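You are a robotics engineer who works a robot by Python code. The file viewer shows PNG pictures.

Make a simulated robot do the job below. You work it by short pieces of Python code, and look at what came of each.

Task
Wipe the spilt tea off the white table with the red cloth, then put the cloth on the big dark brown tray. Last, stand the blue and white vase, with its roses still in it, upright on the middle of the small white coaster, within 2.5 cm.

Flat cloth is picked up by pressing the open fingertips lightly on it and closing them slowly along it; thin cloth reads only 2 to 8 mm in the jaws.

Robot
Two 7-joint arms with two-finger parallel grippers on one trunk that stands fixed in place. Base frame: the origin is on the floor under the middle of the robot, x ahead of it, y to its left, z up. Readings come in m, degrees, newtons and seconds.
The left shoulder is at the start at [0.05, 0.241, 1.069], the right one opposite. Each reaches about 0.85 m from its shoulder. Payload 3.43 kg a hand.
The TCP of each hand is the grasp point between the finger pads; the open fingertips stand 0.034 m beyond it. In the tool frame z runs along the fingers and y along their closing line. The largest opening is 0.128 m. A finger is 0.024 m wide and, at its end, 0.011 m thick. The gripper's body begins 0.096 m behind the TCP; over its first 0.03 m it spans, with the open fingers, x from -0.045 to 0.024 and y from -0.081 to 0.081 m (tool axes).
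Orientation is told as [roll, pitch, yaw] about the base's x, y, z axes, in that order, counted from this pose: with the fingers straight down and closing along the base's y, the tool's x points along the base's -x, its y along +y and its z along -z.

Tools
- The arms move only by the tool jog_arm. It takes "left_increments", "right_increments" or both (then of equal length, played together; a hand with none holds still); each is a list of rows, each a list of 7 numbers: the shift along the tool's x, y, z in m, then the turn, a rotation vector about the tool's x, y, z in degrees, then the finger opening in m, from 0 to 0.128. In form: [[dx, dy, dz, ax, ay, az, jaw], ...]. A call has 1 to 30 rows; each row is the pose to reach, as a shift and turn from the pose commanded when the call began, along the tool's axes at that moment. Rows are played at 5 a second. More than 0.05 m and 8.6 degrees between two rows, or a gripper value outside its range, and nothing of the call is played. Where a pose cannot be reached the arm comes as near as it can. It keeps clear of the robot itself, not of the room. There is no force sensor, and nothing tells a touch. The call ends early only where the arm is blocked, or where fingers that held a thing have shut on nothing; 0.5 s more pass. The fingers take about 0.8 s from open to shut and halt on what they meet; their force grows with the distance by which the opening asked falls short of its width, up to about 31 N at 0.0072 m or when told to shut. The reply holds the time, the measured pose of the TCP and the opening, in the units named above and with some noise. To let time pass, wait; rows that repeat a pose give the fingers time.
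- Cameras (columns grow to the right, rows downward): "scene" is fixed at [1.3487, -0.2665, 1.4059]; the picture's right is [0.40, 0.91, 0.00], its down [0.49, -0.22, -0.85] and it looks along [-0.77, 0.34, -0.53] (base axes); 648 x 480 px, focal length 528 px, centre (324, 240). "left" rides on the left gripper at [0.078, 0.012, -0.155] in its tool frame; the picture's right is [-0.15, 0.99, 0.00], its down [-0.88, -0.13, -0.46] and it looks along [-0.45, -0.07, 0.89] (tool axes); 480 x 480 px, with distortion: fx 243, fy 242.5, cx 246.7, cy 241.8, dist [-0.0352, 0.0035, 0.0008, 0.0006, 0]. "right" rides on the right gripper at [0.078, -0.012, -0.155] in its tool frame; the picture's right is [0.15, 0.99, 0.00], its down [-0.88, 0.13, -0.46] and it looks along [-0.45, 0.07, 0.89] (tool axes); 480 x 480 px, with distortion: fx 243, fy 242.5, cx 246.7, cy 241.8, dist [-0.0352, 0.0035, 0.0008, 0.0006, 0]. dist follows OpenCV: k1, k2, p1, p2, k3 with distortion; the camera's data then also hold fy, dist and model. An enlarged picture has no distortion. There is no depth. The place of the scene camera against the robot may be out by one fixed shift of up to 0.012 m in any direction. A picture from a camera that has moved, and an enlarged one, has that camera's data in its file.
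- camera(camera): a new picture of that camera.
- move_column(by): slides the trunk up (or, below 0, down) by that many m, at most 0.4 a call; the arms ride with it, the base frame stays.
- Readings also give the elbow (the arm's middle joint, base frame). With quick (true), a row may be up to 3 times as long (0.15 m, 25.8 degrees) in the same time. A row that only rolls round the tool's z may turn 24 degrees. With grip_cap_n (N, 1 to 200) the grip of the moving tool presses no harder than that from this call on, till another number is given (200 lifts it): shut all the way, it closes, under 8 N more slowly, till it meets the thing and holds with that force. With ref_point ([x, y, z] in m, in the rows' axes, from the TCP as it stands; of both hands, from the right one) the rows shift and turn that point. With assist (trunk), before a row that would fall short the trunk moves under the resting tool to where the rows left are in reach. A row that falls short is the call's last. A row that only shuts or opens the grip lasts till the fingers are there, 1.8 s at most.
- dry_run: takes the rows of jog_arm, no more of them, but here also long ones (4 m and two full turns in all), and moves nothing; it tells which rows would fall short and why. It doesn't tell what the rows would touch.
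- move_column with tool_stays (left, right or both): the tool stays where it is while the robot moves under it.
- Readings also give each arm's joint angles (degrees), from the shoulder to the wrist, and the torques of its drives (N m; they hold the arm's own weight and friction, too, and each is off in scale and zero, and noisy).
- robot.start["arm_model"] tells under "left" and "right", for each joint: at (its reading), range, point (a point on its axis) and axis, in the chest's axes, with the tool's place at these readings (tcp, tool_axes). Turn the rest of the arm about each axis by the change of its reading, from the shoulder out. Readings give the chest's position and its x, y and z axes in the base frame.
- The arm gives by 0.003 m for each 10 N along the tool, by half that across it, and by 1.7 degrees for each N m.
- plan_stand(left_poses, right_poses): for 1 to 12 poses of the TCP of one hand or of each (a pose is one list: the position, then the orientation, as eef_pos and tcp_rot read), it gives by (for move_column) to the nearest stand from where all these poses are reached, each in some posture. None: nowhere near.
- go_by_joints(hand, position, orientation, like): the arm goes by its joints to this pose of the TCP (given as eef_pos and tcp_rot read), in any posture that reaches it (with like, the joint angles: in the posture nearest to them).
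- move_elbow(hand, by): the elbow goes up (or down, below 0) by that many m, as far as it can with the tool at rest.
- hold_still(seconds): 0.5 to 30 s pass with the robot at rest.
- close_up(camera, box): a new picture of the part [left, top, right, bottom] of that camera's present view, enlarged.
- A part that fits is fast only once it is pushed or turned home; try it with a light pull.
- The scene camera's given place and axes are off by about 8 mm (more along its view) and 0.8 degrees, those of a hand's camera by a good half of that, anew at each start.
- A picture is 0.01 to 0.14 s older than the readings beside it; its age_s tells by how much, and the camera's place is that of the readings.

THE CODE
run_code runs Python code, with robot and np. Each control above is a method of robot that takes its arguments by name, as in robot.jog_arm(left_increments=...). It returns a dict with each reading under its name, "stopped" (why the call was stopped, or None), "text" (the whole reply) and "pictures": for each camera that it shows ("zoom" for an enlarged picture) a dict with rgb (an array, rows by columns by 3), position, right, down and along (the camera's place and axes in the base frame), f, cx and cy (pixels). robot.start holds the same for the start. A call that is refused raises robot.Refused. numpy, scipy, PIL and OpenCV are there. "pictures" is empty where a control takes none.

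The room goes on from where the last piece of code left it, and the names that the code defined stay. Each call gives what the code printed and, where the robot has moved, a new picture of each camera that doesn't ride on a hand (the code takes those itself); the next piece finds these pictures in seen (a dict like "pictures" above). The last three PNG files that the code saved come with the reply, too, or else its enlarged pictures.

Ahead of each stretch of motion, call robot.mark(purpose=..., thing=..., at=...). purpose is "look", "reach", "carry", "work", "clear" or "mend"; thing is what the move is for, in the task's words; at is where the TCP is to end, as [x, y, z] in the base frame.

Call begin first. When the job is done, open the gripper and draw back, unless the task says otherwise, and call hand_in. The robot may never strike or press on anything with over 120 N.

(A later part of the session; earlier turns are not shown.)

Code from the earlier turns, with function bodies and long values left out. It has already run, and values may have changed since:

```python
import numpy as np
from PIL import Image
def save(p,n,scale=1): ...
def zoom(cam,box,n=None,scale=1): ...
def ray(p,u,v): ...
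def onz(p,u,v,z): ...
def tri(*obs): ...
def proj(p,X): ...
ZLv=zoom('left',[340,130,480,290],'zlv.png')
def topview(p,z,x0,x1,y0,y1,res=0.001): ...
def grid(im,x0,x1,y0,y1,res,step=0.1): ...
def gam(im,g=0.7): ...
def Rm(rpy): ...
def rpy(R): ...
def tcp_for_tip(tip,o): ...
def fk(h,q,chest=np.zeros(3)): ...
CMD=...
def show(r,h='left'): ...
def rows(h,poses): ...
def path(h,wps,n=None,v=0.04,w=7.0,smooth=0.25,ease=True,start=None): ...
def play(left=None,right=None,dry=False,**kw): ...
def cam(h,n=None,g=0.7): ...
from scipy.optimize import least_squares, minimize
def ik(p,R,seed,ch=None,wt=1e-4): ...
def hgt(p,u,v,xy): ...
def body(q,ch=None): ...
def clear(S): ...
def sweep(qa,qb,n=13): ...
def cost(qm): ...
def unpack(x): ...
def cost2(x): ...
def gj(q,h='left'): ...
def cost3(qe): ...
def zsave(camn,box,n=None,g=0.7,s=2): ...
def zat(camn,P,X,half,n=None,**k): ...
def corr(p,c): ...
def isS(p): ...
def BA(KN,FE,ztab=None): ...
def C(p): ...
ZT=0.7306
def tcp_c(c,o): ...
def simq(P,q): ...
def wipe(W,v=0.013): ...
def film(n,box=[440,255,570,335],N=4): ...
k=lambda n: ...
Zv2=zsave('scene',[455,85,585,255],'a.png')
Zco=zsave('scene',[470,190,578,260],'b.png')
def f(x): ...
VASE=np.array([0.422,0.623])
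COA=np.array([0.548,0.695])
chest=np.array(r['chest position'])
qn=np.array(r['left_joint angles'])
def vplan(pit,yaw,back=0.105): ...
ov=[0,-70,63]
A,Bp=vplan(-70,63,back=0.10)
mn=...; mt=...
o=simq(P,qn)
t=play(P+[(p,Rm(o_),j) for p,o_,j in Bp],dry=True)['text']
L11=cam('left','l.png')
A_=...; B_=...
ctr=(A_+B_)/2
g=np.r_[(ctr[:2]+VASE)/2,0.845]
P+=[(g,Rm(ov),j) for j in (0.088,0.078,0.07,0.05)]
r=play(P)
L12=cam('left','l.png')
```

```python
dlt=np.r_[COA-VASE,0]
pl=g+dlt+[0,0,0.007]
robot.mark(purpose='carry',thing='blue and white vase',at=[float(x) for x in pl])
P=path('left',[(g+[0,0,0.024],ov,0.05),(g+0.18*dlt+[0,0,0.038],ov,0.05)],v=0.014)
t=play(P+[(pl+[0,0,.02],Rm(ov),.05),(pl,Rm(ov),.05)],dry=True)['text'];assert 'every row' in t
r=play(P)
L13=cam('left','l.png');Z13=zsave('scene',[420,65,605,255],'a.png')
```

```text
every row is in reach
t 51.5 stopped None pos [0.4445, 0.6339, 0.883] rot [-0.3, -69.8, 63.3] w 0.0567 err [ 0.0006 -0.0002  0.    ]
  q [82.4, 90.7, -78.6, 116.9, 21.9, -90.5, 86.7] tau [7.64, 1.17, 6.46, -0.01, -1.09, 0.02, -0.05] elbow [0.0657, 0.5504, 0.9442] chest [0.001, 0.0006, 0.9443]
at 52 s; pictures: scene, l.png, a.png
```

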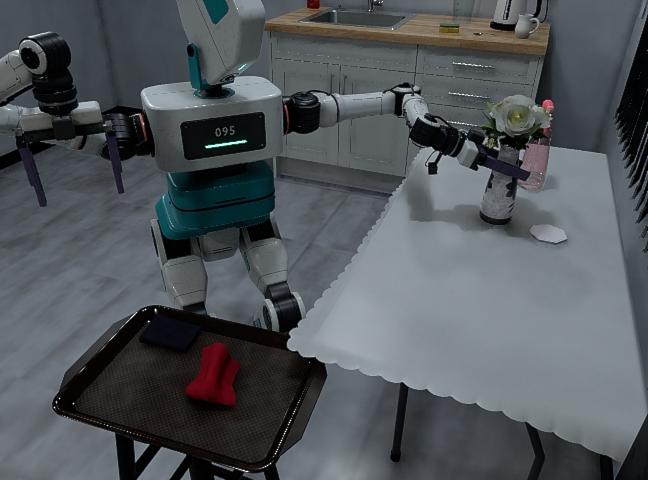

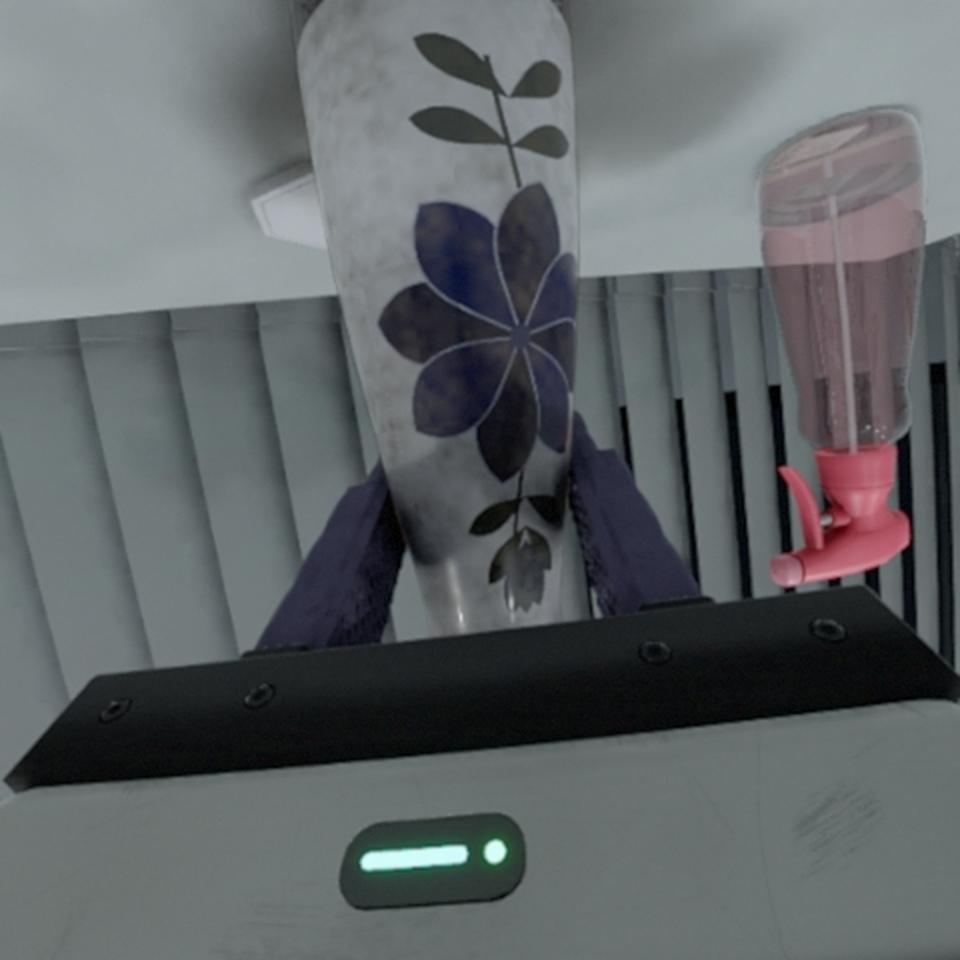

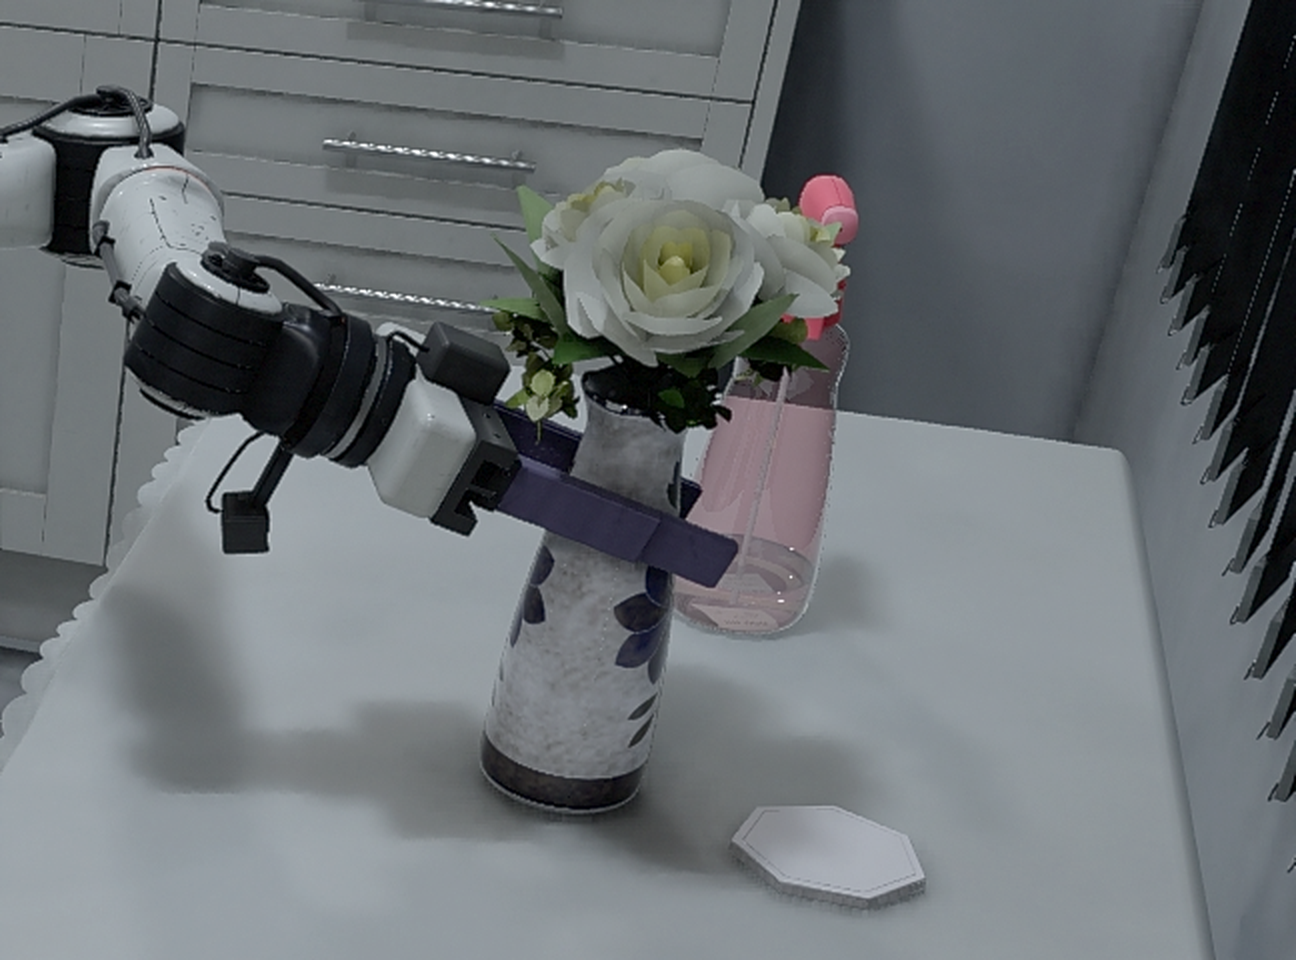

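```python
Zn=zsave('scene',[470,115,560,180],'a.png',g=0.55);Zb=zsave('scene',[455,170,545,237],'b.png',g=0.6)
ZL13=zsave('left',[130,0,310,180],'c.png')
```

```text
at 52 s; pictures: a.png, b.png, c.png
```

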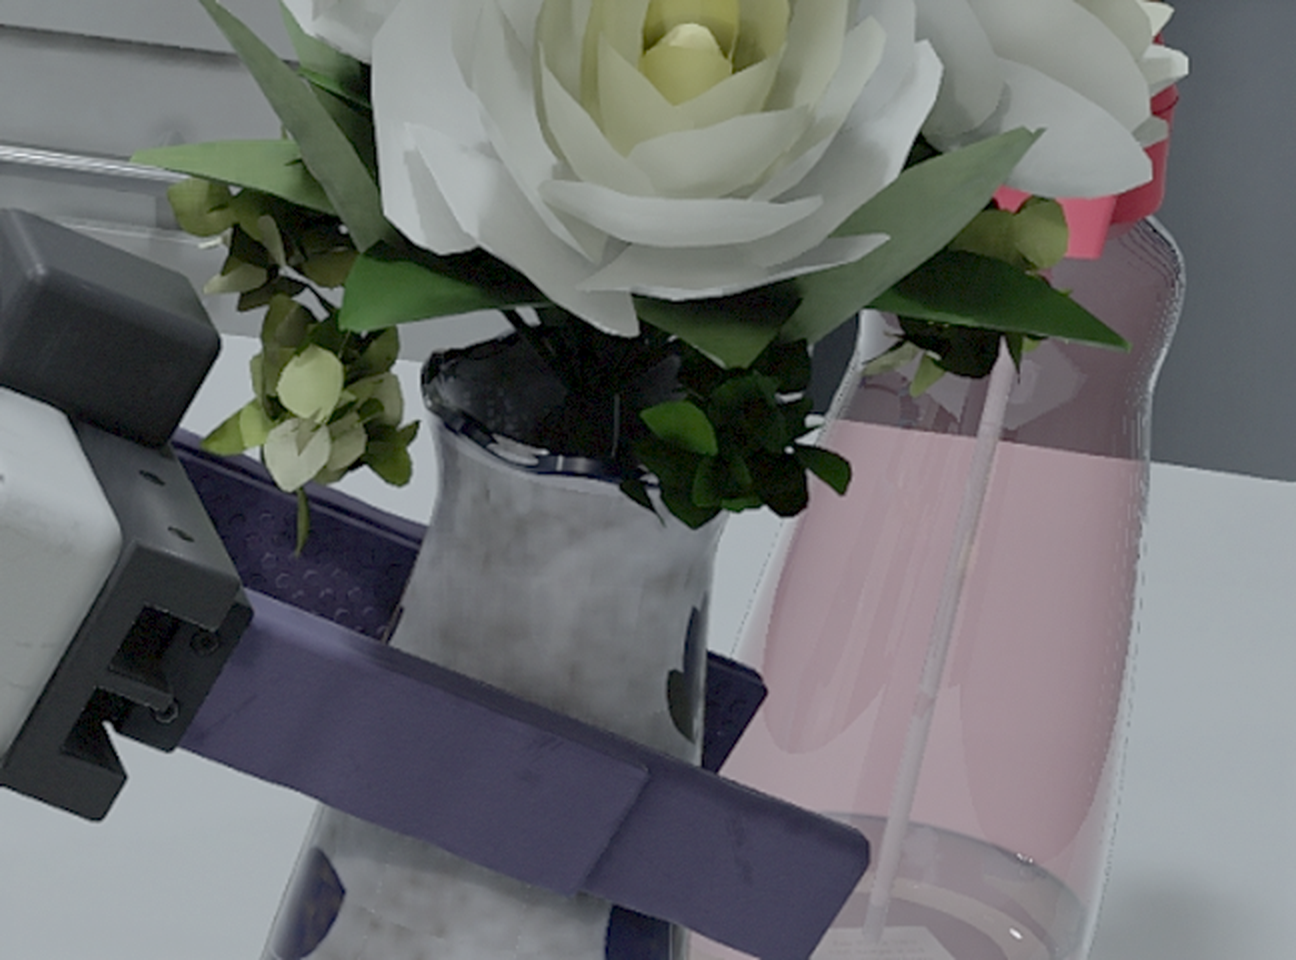

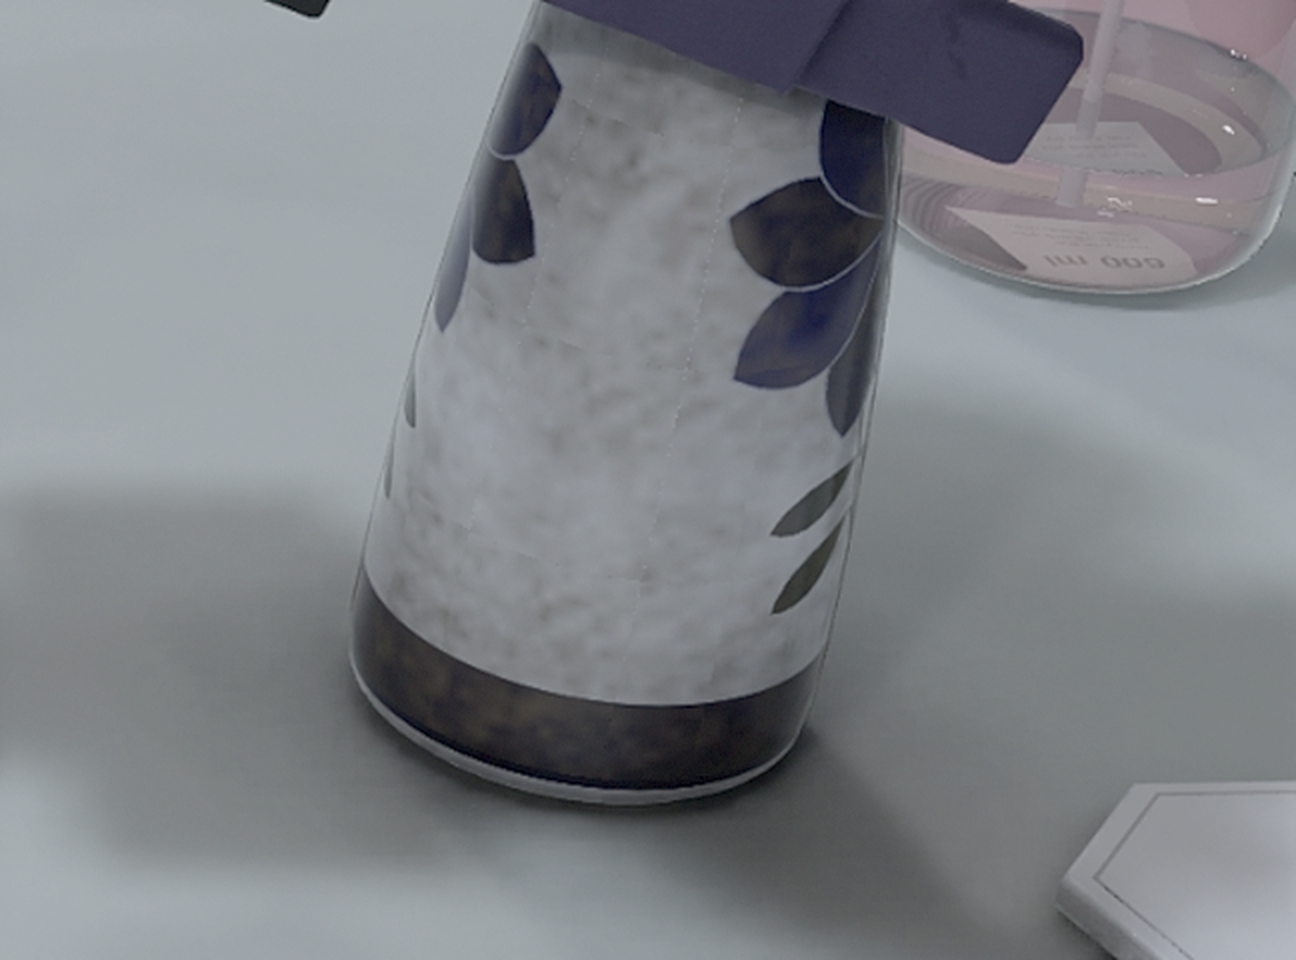

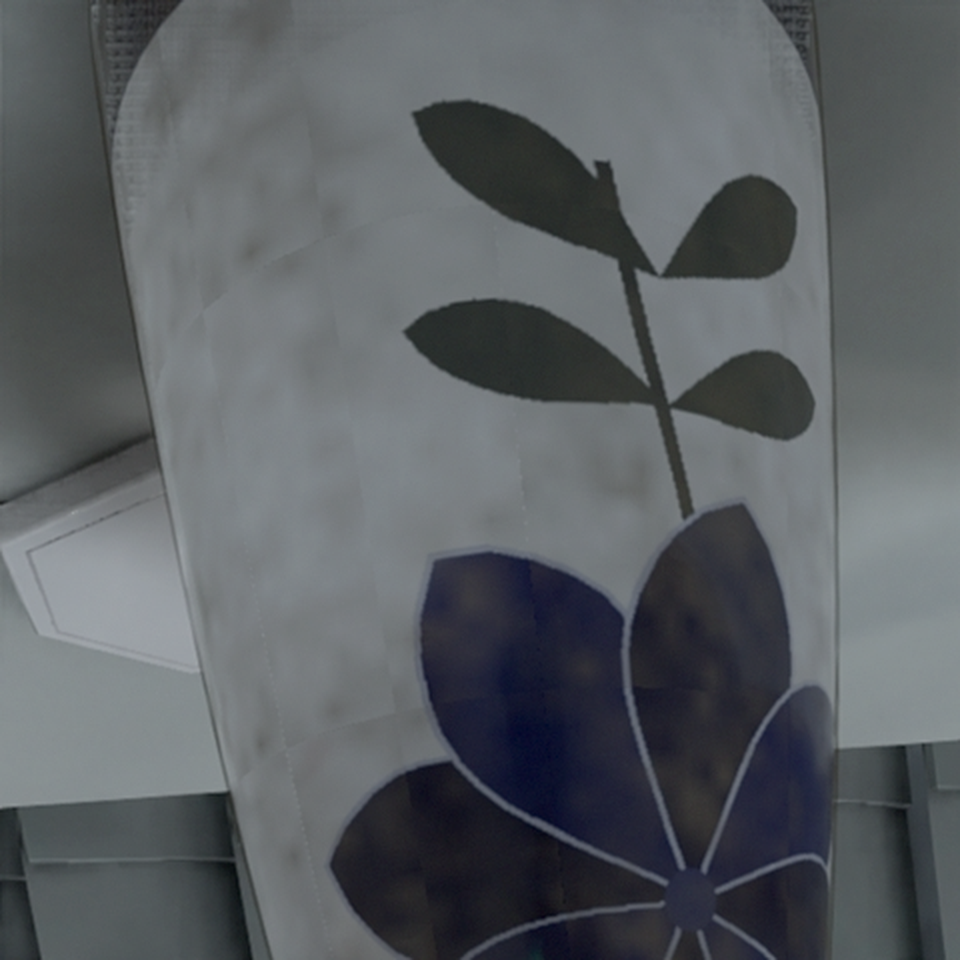

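```python
def axdist(p,u,v,b,a):
    o,d=ray(p,u,v);n=np.cross(d,a);n/=np.linalg.norm(n)
    t,h,_=np.linalg.solve(np.stack([d,-a,n],1),b-o)
    return h,(o-b)@n
def fitv(pairs,band,x0):
    def f(x):
        b=x[:3];a=np.array([x[3],x[4],1]);a/=np.linalg.norm(a);out=[]
        for p,A_,B_ in pairs:
            h1,r1=axdist(p,A_[0]/2,A_[1]/2,b,a);h2,r2=axdist(p,B_[0]/2,B_[1]/2,b,a)
            out.append((abs(r1)-prof(h1))-(abs(r2)-prof(h2)))
        for p,u,v in band:
            o,d=ray(p,u/2,v/2);c=b+a*0.0236;X=o+d*((c-o)@a)/(d@a);out.append(np.linalg.norm(X-c)-0.0405)
        return out
    s=least_squares(f,x0);return s.x,np.abs(s.fun).max()
prof=lambda h:np.interp(h,np.array([0.748,0.7896,0.8305,0.8636,0.8922,0.9213])-ZT,np.array([.0812,.0799,.0742,.0641,.0546,.0467])/2)
pairs=[(C(Zb),(366,560),(836,610)),(C(Zb),(408,370),(868,410)),(C(Zb),(480,150),(897,185)),(C(Zn),(392,640),(707,660)),(C(Zn),(428,535),(714,570)),
 (C(ZL13),(110,170),(822,110)),(C(ZL13),(172,540),(837,470)),(C(ZL13),(255,900),(838,850)),(C(L13),(420,585),(561,570))]
band=[(C(Zb),u,v) for u,v in [(367,575),(388,615),(440,652),(520,684),(600,701),(660,705),(740,697),(790,680),(820,655)]]
x,e=fitv(pairs,band,[0.43,0.62,0.731,0,0]);print('now',x,np.degrees(np.hypot(x[3],x[4])),e);VN=x
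pairs=[(C(Zv2),a,b) for a,b in [((405,705),(587,728)),((421,625),(603,648)),((441,545),(613,565)),((467,480),(618,495)),((490,420),(620,435)),((511,360),(624,370))]]+[(C(L12),(323,220),(567,195)),(C(L12),(347,340),(578,315)),(C(L12),(420,590),(579,565))]
band=[(C(Zco),u,v) for u,v in [(90,290),(110,316),(150,343),(200,365),(260,380),(330,386),(400,380),(445,364),(472,338)]]
x0_,e=fitv(pairs,band,[0.43,0.62,0.731,0,0]);print('before',x0_,np.degrees(np.hypot(x0_[3],x0_[4])),e)
a=np.array([x[3],x[4],1]);a/=np.linalg.norm(a)
for u,v in [(392,640),(414,580),(428,535),(438,490),(438,450),(432,420),(421,385),(707,660),(708,620),(714,570),(724,520)]: print(u,v,np.array(axdist(C(Zn),u/2,v/2,x[:3],a)))
for u,v in [(455,530),(463,565),(467,590),(469,610),(470,630),(554,530),(554,560),(554,585),(558,605),(565,620)]: print('L11',u,v,np.array(axdist(C(L11),u/2,v/2,x0_[:3],np.array([0,0,1.]))))
Image.fromarray(gam(L11['rgb'][250:330,210:340],0.6)).resize((1170,720),Image.BICUBIC).save('a.png')
```

```text
now [ 0.432   0.624   0.7321  0.0362 -0.0171] 2.293770473845512 0.001077993805250456
before [ 0.4215  0.6234  0.7307  0.0016 -0.0028] 0.1834160158676435 0.0011279397776702907
392 640 [ 0.1681 -0.0253]
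414 580 [ 0.1795 -0.0238]
428 535 [ 0.1879 -0.0231]
438 490 [ 0.1962 -0.0231]
438 450 [ 0.2032 -0.0245]
432 420 [ 0.2083 -0.0264]
421 385 [ 0.2142 -0.0293]
707 660 [0.1737 0.0251]
708 620 [0.1808 0.0238]
714 570 [0.1898 0.0229]
724 520 [0.1988 0.0226]
L11 455 530 [0.1513 0.0297]
L11 463 565 [0.1721 0.0284]
L11 467 590 [0.1871 0.0283]
L11 469 610 [0.1991 0.029 ]
L11 470 630 [0.211  0.0303]
L11 554 530 [ 0.1595 -0.0259]
L11 554 560 [ 0.177  -0.0237]
L11 554 585 [ 0.1918 -0.0218]
L11 558 605 [ 0.204  -0.0225]
L11 565 620 [ 0.2134 -0.0254]
at 52 s; pictures: a.png
```

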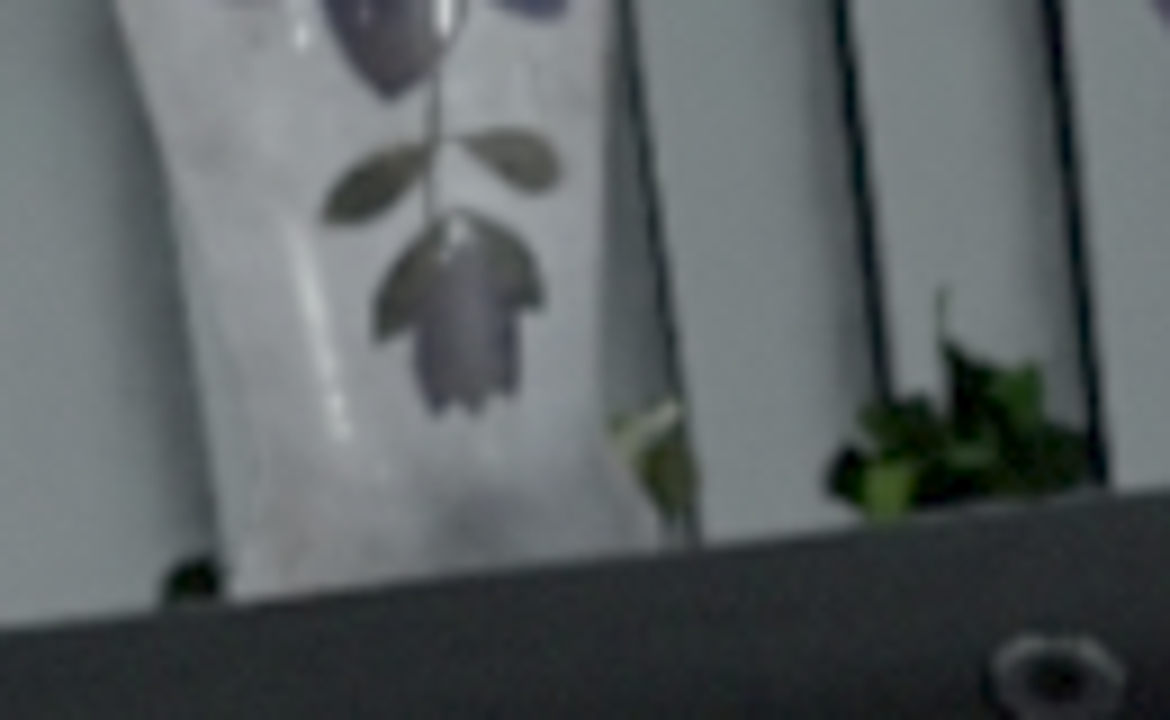

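```python
print('leaf',tri((C(Zv2),390/2,220/2),(C(ZLv),335,133)))
V2=VN[:2]-np.array([0.0002,-0.0001])
oh=[0,-90,63];dv=np.array([np.cos(np.radians(63)),np.sin(np.radians(63)),0])
gn=np.r_[V2,0.919]-0.011*dv
p0=CMD['left'][0];p1=p0+[-0.0052,0.0025,0]
P=[((p0+p1)/2,Rm(ov),0.05),(p1,Rm(ov),0.06),(p1,Rm(ov),0.074)]
P+=path('left',[(gn,oh,0.074)],start=[p1,Rm(ov),0.074],w=5.5)
pl=np.r_[COA,0.926]-0.011*dv
t=play(P+[(gn+[0,0,.035],Rm(oh),.074),(pl+[0,0,.03],Rm(oh),.074),(pl,Rm(oh),.074),(pl-0.13*dv,Rm(oh),.074)],dry=True)['text'];assert 'every row' in t
robot.mark(purpose='mend',thing='blue and white vase',at=[float(x) for x in gn])
r=play(P)
L14=cam('left','l.png');Z14=zsave('scene',[420,65,605,255],'a.png');ZL14=zsave('left',[160,160,340,330],'b.png',g=0.6)
```

```text
leaf (array([0.3566, 0.5688, 0.972 ]), [0.0005106288407437427, 0.0005106288407438824])
every row is in reach
t 54.1 stopped None pos [0.4263, 0.6141, 0.918] rot [148.8, -89.9, -86.1] w 0.0738 err [-0.0005 -0.0002 -0.001 ]
  q [76.6, 92.3, -82.3, 125.3, -2.4, -96.0, 94.9] tau [6.97, 2.11, 6.07, 0.15, -1.06, -0.2, -0.07] elbow [0.0577, 0.5499, 0.9471] chest [0.001, 0.0006, 0.9443]
at 54 s; pictures: scene, l.png, a.png, b.png
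```

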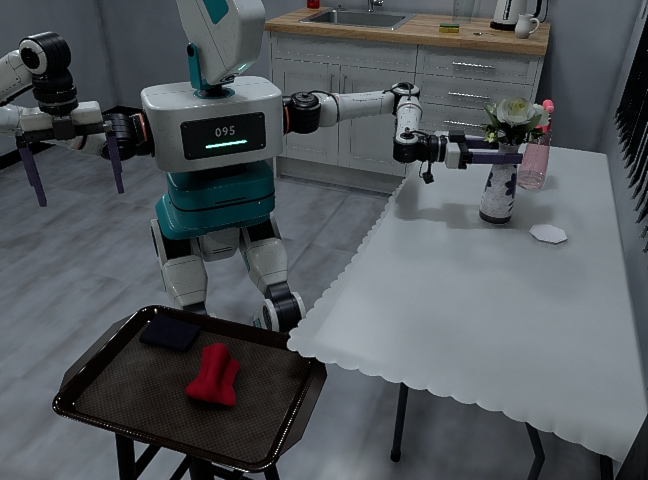

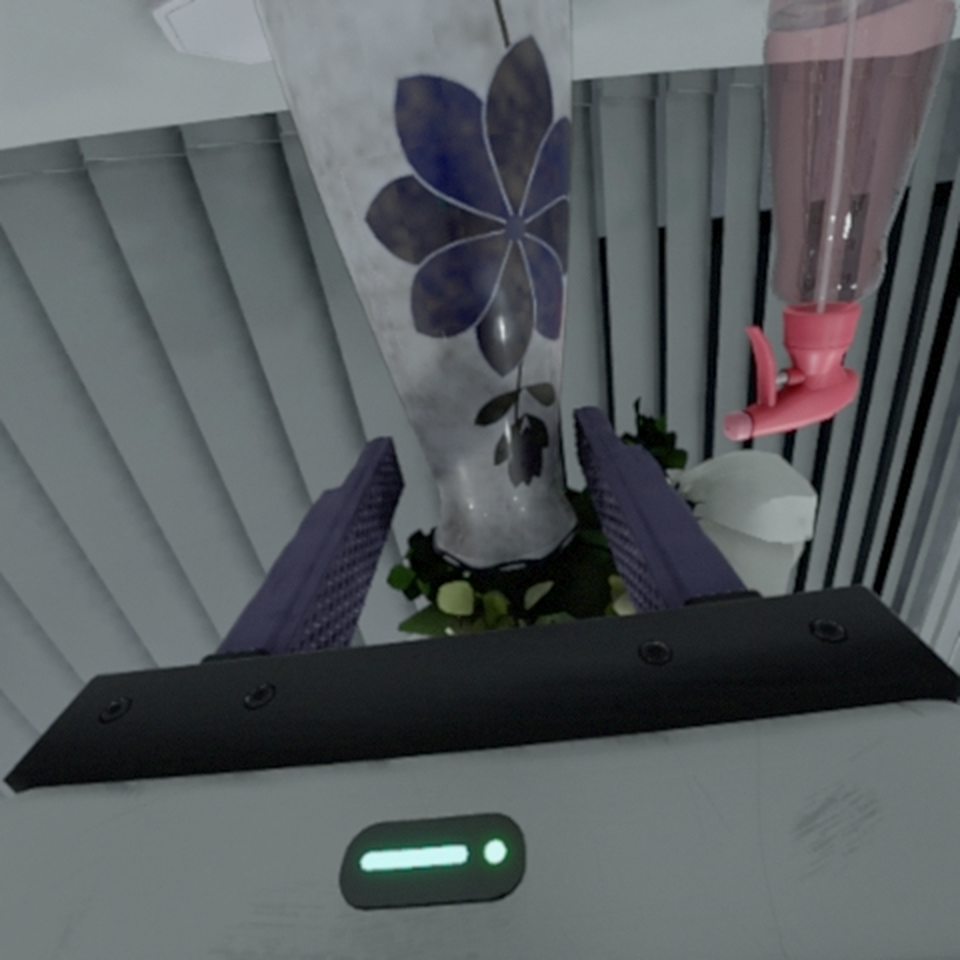

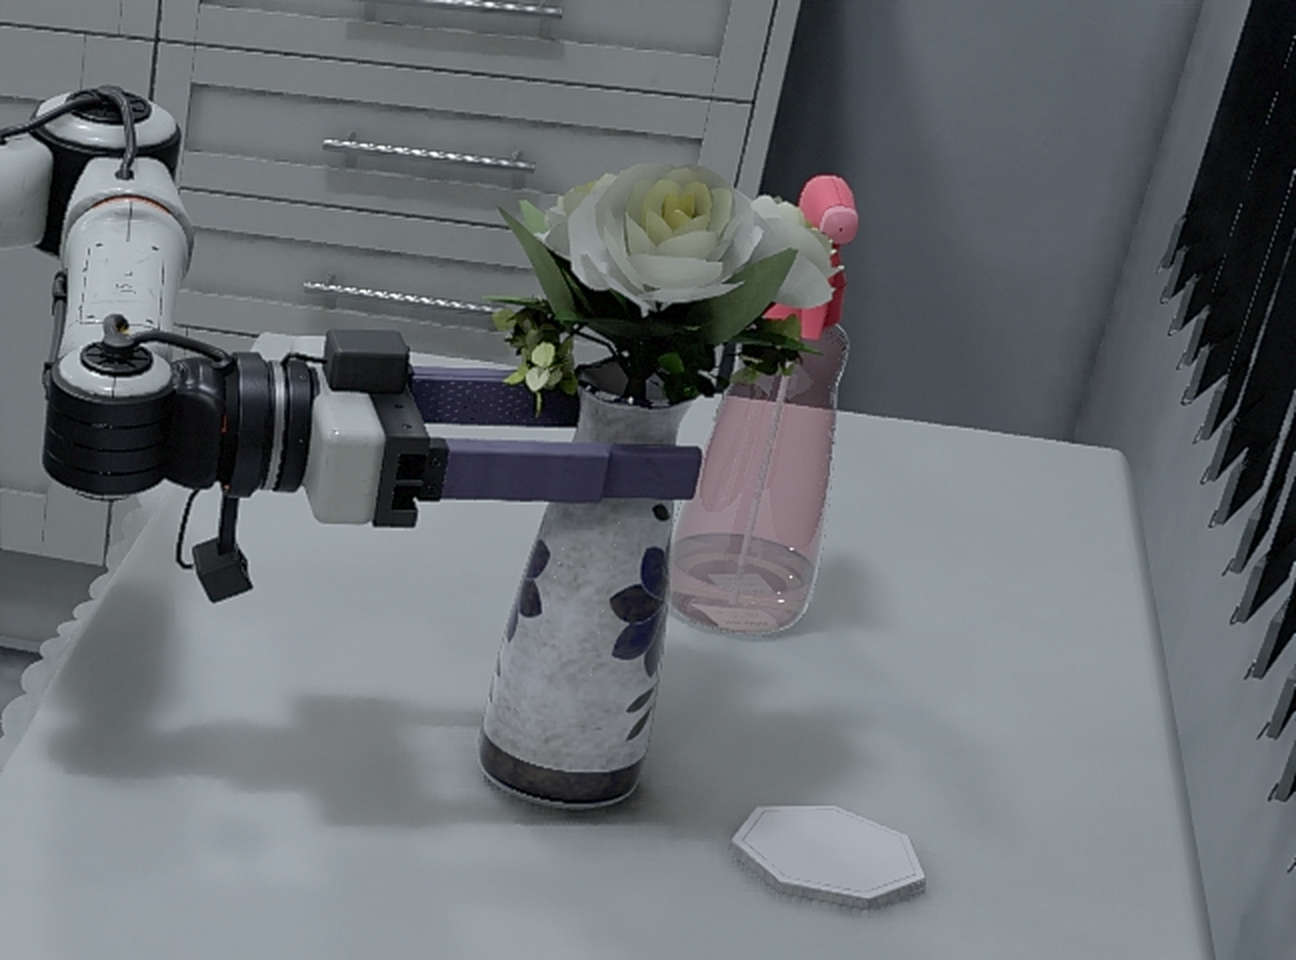

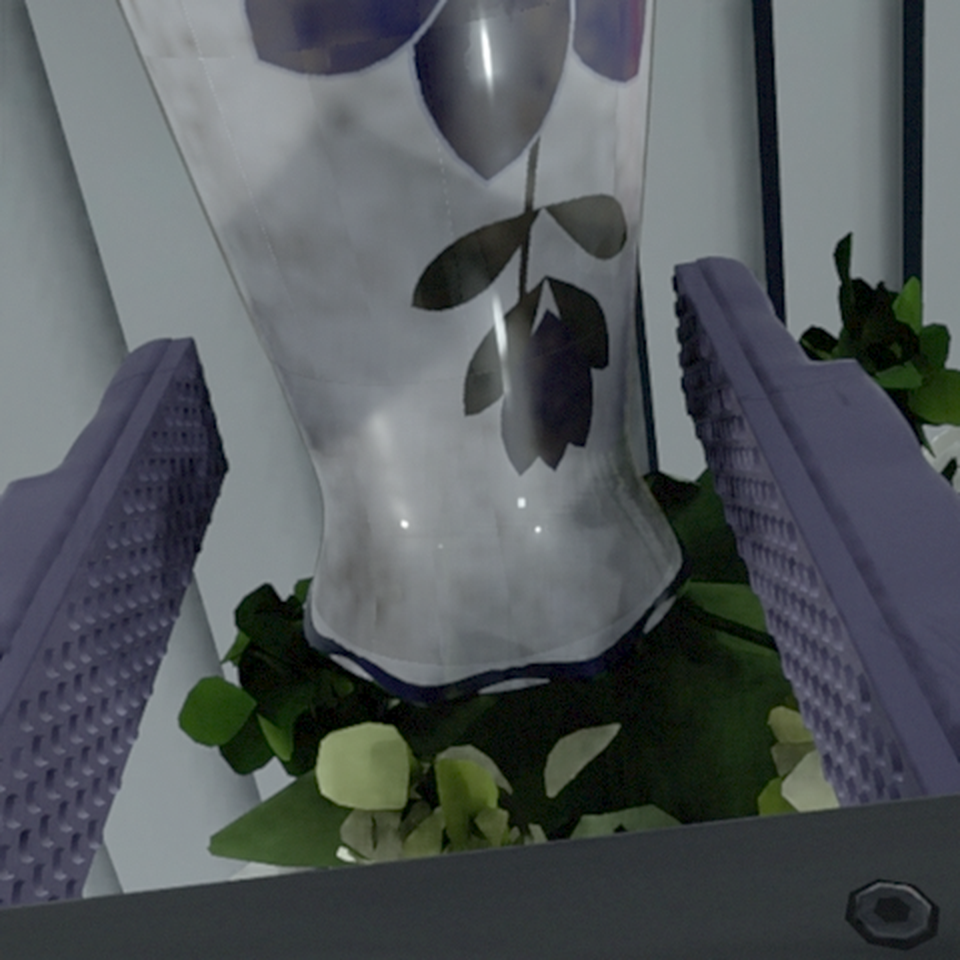

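```python
b=np.r_[V2,ZT];ez=np.array([0,0,1.])
Ls=np.array([axdist(C(ZL14),u/2,v/2,b,ez) for u,v in [(200,195),(245,300),(285,390),(312,455),(323,500),(322,545),(312,590),(305,625)]])
Rs=np.array([axdist(C(ZL14),u/2,v/2,b,ez) for u,v in [(644,170),(638,270),(640,350),(645,420),(648,470),(665,515),(684,548)]])
print(Ls.T,Rs.T)
hs=np.linspace(0.16,0.195,6);off=np.mean(np.abs(np.interp(hs,*Rs.T))-np.abs(np.interp(hs,*Ls.T)))/2;print('left offset',off)
lv=np.array([-dv[1],dv[0],0])
gn2=gn+lv*np.clip(off,-0.004,0.004)*0.8+[0,0,0.002]
r=play([(gn2,Rm(oh),j) for j in (0.066,0.058,0.05,0.043,0.0)])
L15=cam('left');Z15=zsave('scene',[420,65,605,255],'b.png')
assert 0.04<r['left_width']<0.056
robot.mark(purpose='carry',thing='blue and white vase',at=[float(x) for x in pl])
r=play([(gn2+[0,0,dz],Rm(oh),0.0) for dz in (0.003,0.008,0.014,0.018)])
L16=cam('left','l.png');Z16=zsave('scene',[420,65,605,255],'a.png')
```

```text
[[0.1472 0.1619 0.1757 0.1863 0.1936 0.2006 0.2073 0.2126]
 [0.024  0.0217 0.0194 0.0179 0.0178 0.0195 0.0224 0.0247]] [[ 0.1534  0.1667  0.1781  0.1887  0.1967  0.2041  0.2097]
 [-0.0324 -0.0304 -0.0297 -0.0294 -0.0291 -0.0308 -0.0331]]
left offset 0.005212658047264102
t 55.6 stopped None pos [0.4247, 0.6168, 0.9205] rot [-145.8, -89.8, -151.3] w 0.0498 err [ 0.0008  0.0011 -0.0005]
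  q [76.7, 93.0, -82.0, 125.6, -2.2, -95.6, 94.8] tau [6.24, 2.35, 5.96, 0.29, -1.13, 0.04, -0.08] elbow [0.0535, 0.5496, 0.9473] chest [0.001, 0.0006, 0.9443]
t 56.7 stopped None pos [0.4233, 0.6171, 0.939] rot [7.7, -90.0, 55.2] w 0.0499 err [-0.0006  0.0014 -0.    ]
  q [78.2, 93.1, -79.7, 125.9, -0.1, -95.7, 91.5] tau [7.71, 2.93, 7.23, -0.08, -2.14, -0.1, -0.02] elbow [0.0553, 0.5542, 0.9487] chest [0.0014, 0.0001, 0.9443]
at 57 s; pictures: scene, b.png, l.png, a.png
```

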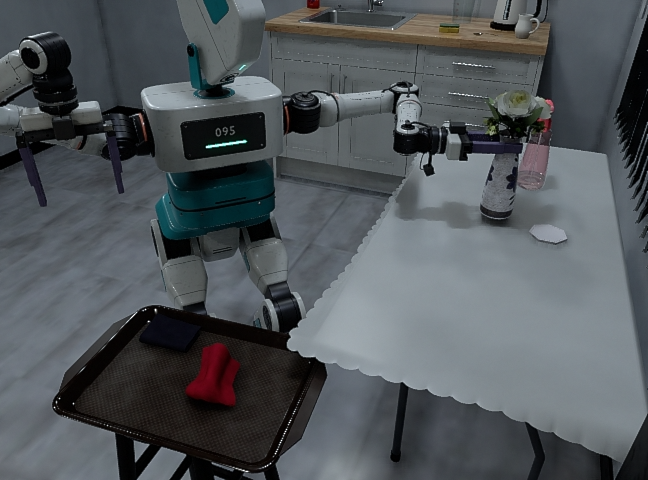

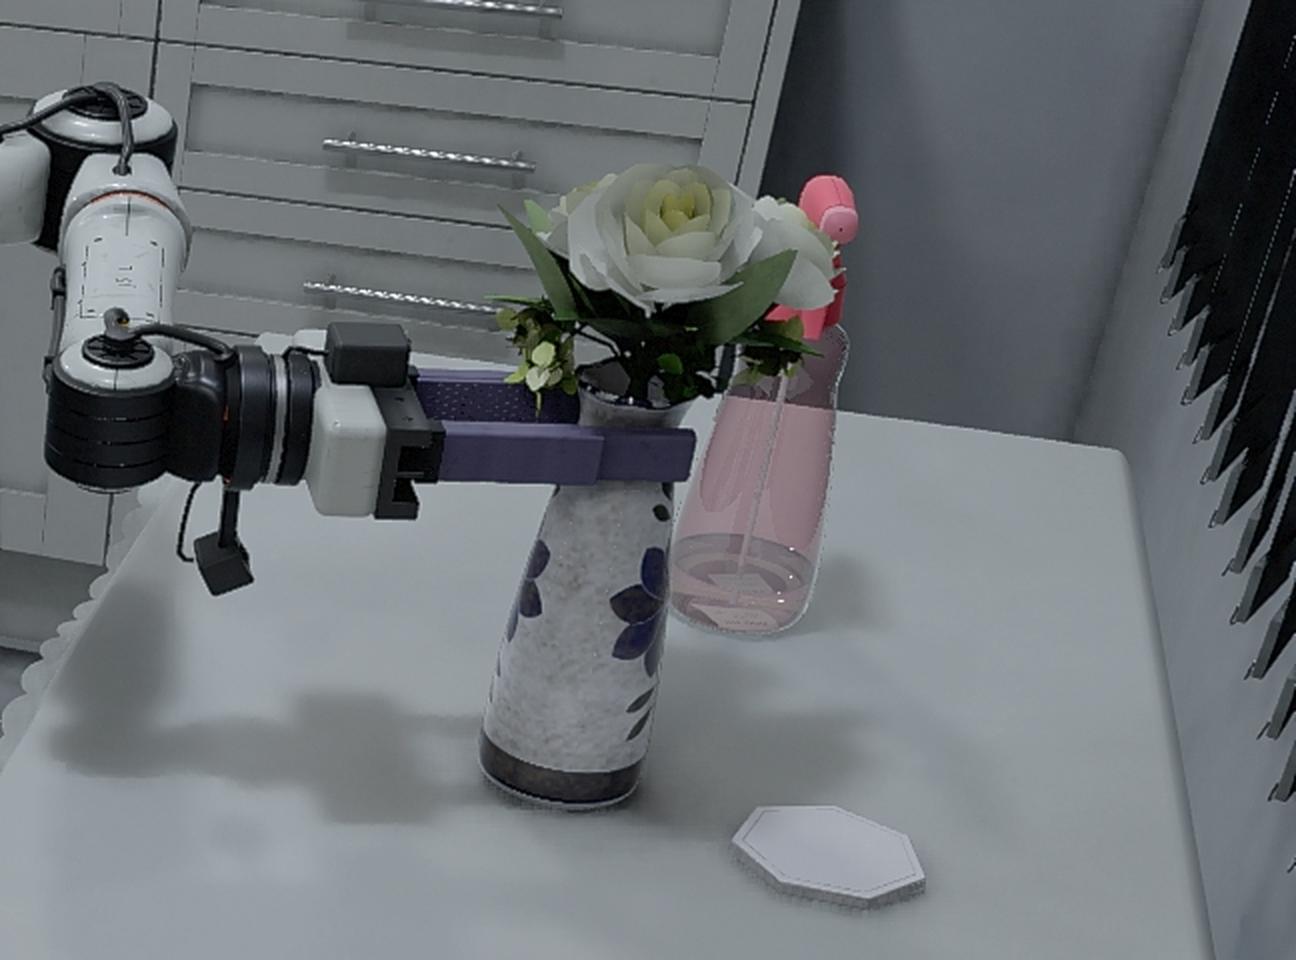

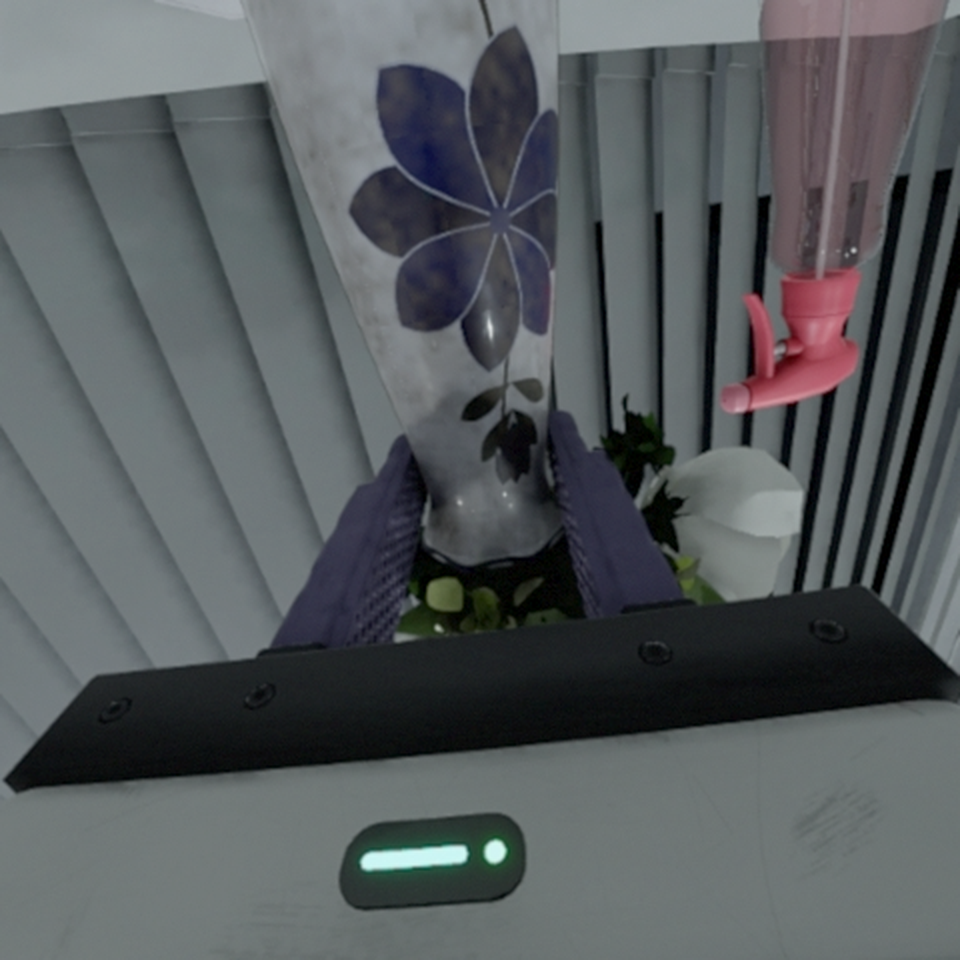

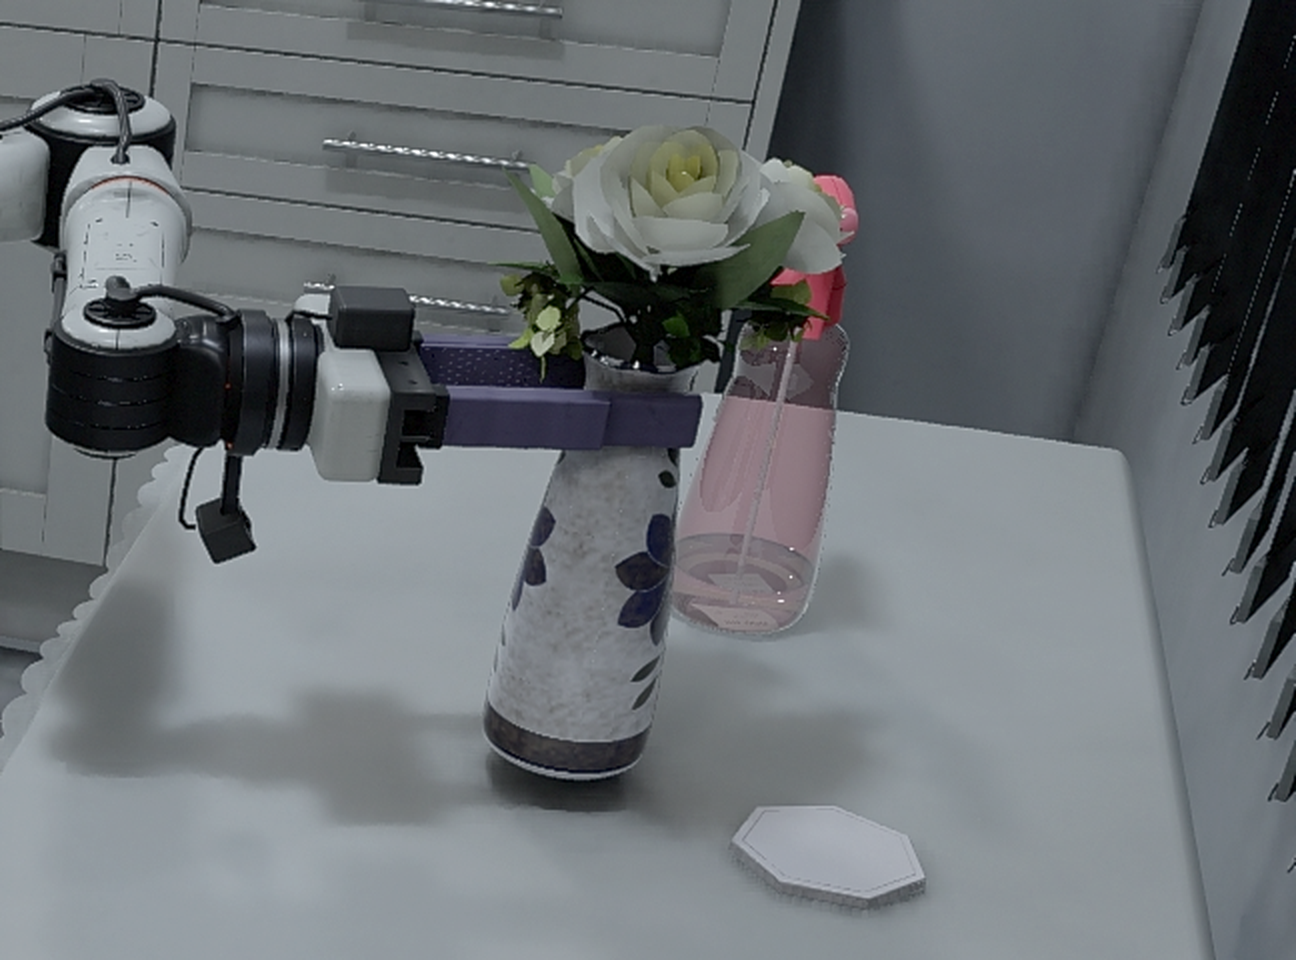

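```python
COA=np.array([0.5478,0.6957])
pl=np.r_[COA,0.9205+0.0065]-0.011*dv
p0=CMD['left'][0]
mid=(p0+pl)/2;mid[2]=0.951
P=path('left',[(mid,oh,0),(pl+[0,0,0.011],oh,0)],v=0.017)
r=play(P)
L17=cam('left','l.png');Z17=zsave('scene',[505,195,595,262],'b.png');Z17a=zsave('scene',[450,85,635,265],'a.png')
```

```text
t 59.4 stopped None pos [0.5424, 0.6865, 0.9383] rot [12.8, -90.0, 50.0] w 0.0499 err [-0.0004  0.0006  0.0003]
  q [77.7, 76.4, -76.3, 92.5, -2.4, -78.5, 88.1] tau [13.44, 2.53, 8.11, -0.01, -1.98, 0.15, -0.1] elbow [0.1427, 0.5388, 0.9308] chest [0.0014, 0.0002, 0.9444]
at 59 s; pictures: scene, l.png, b.png, a.png
```

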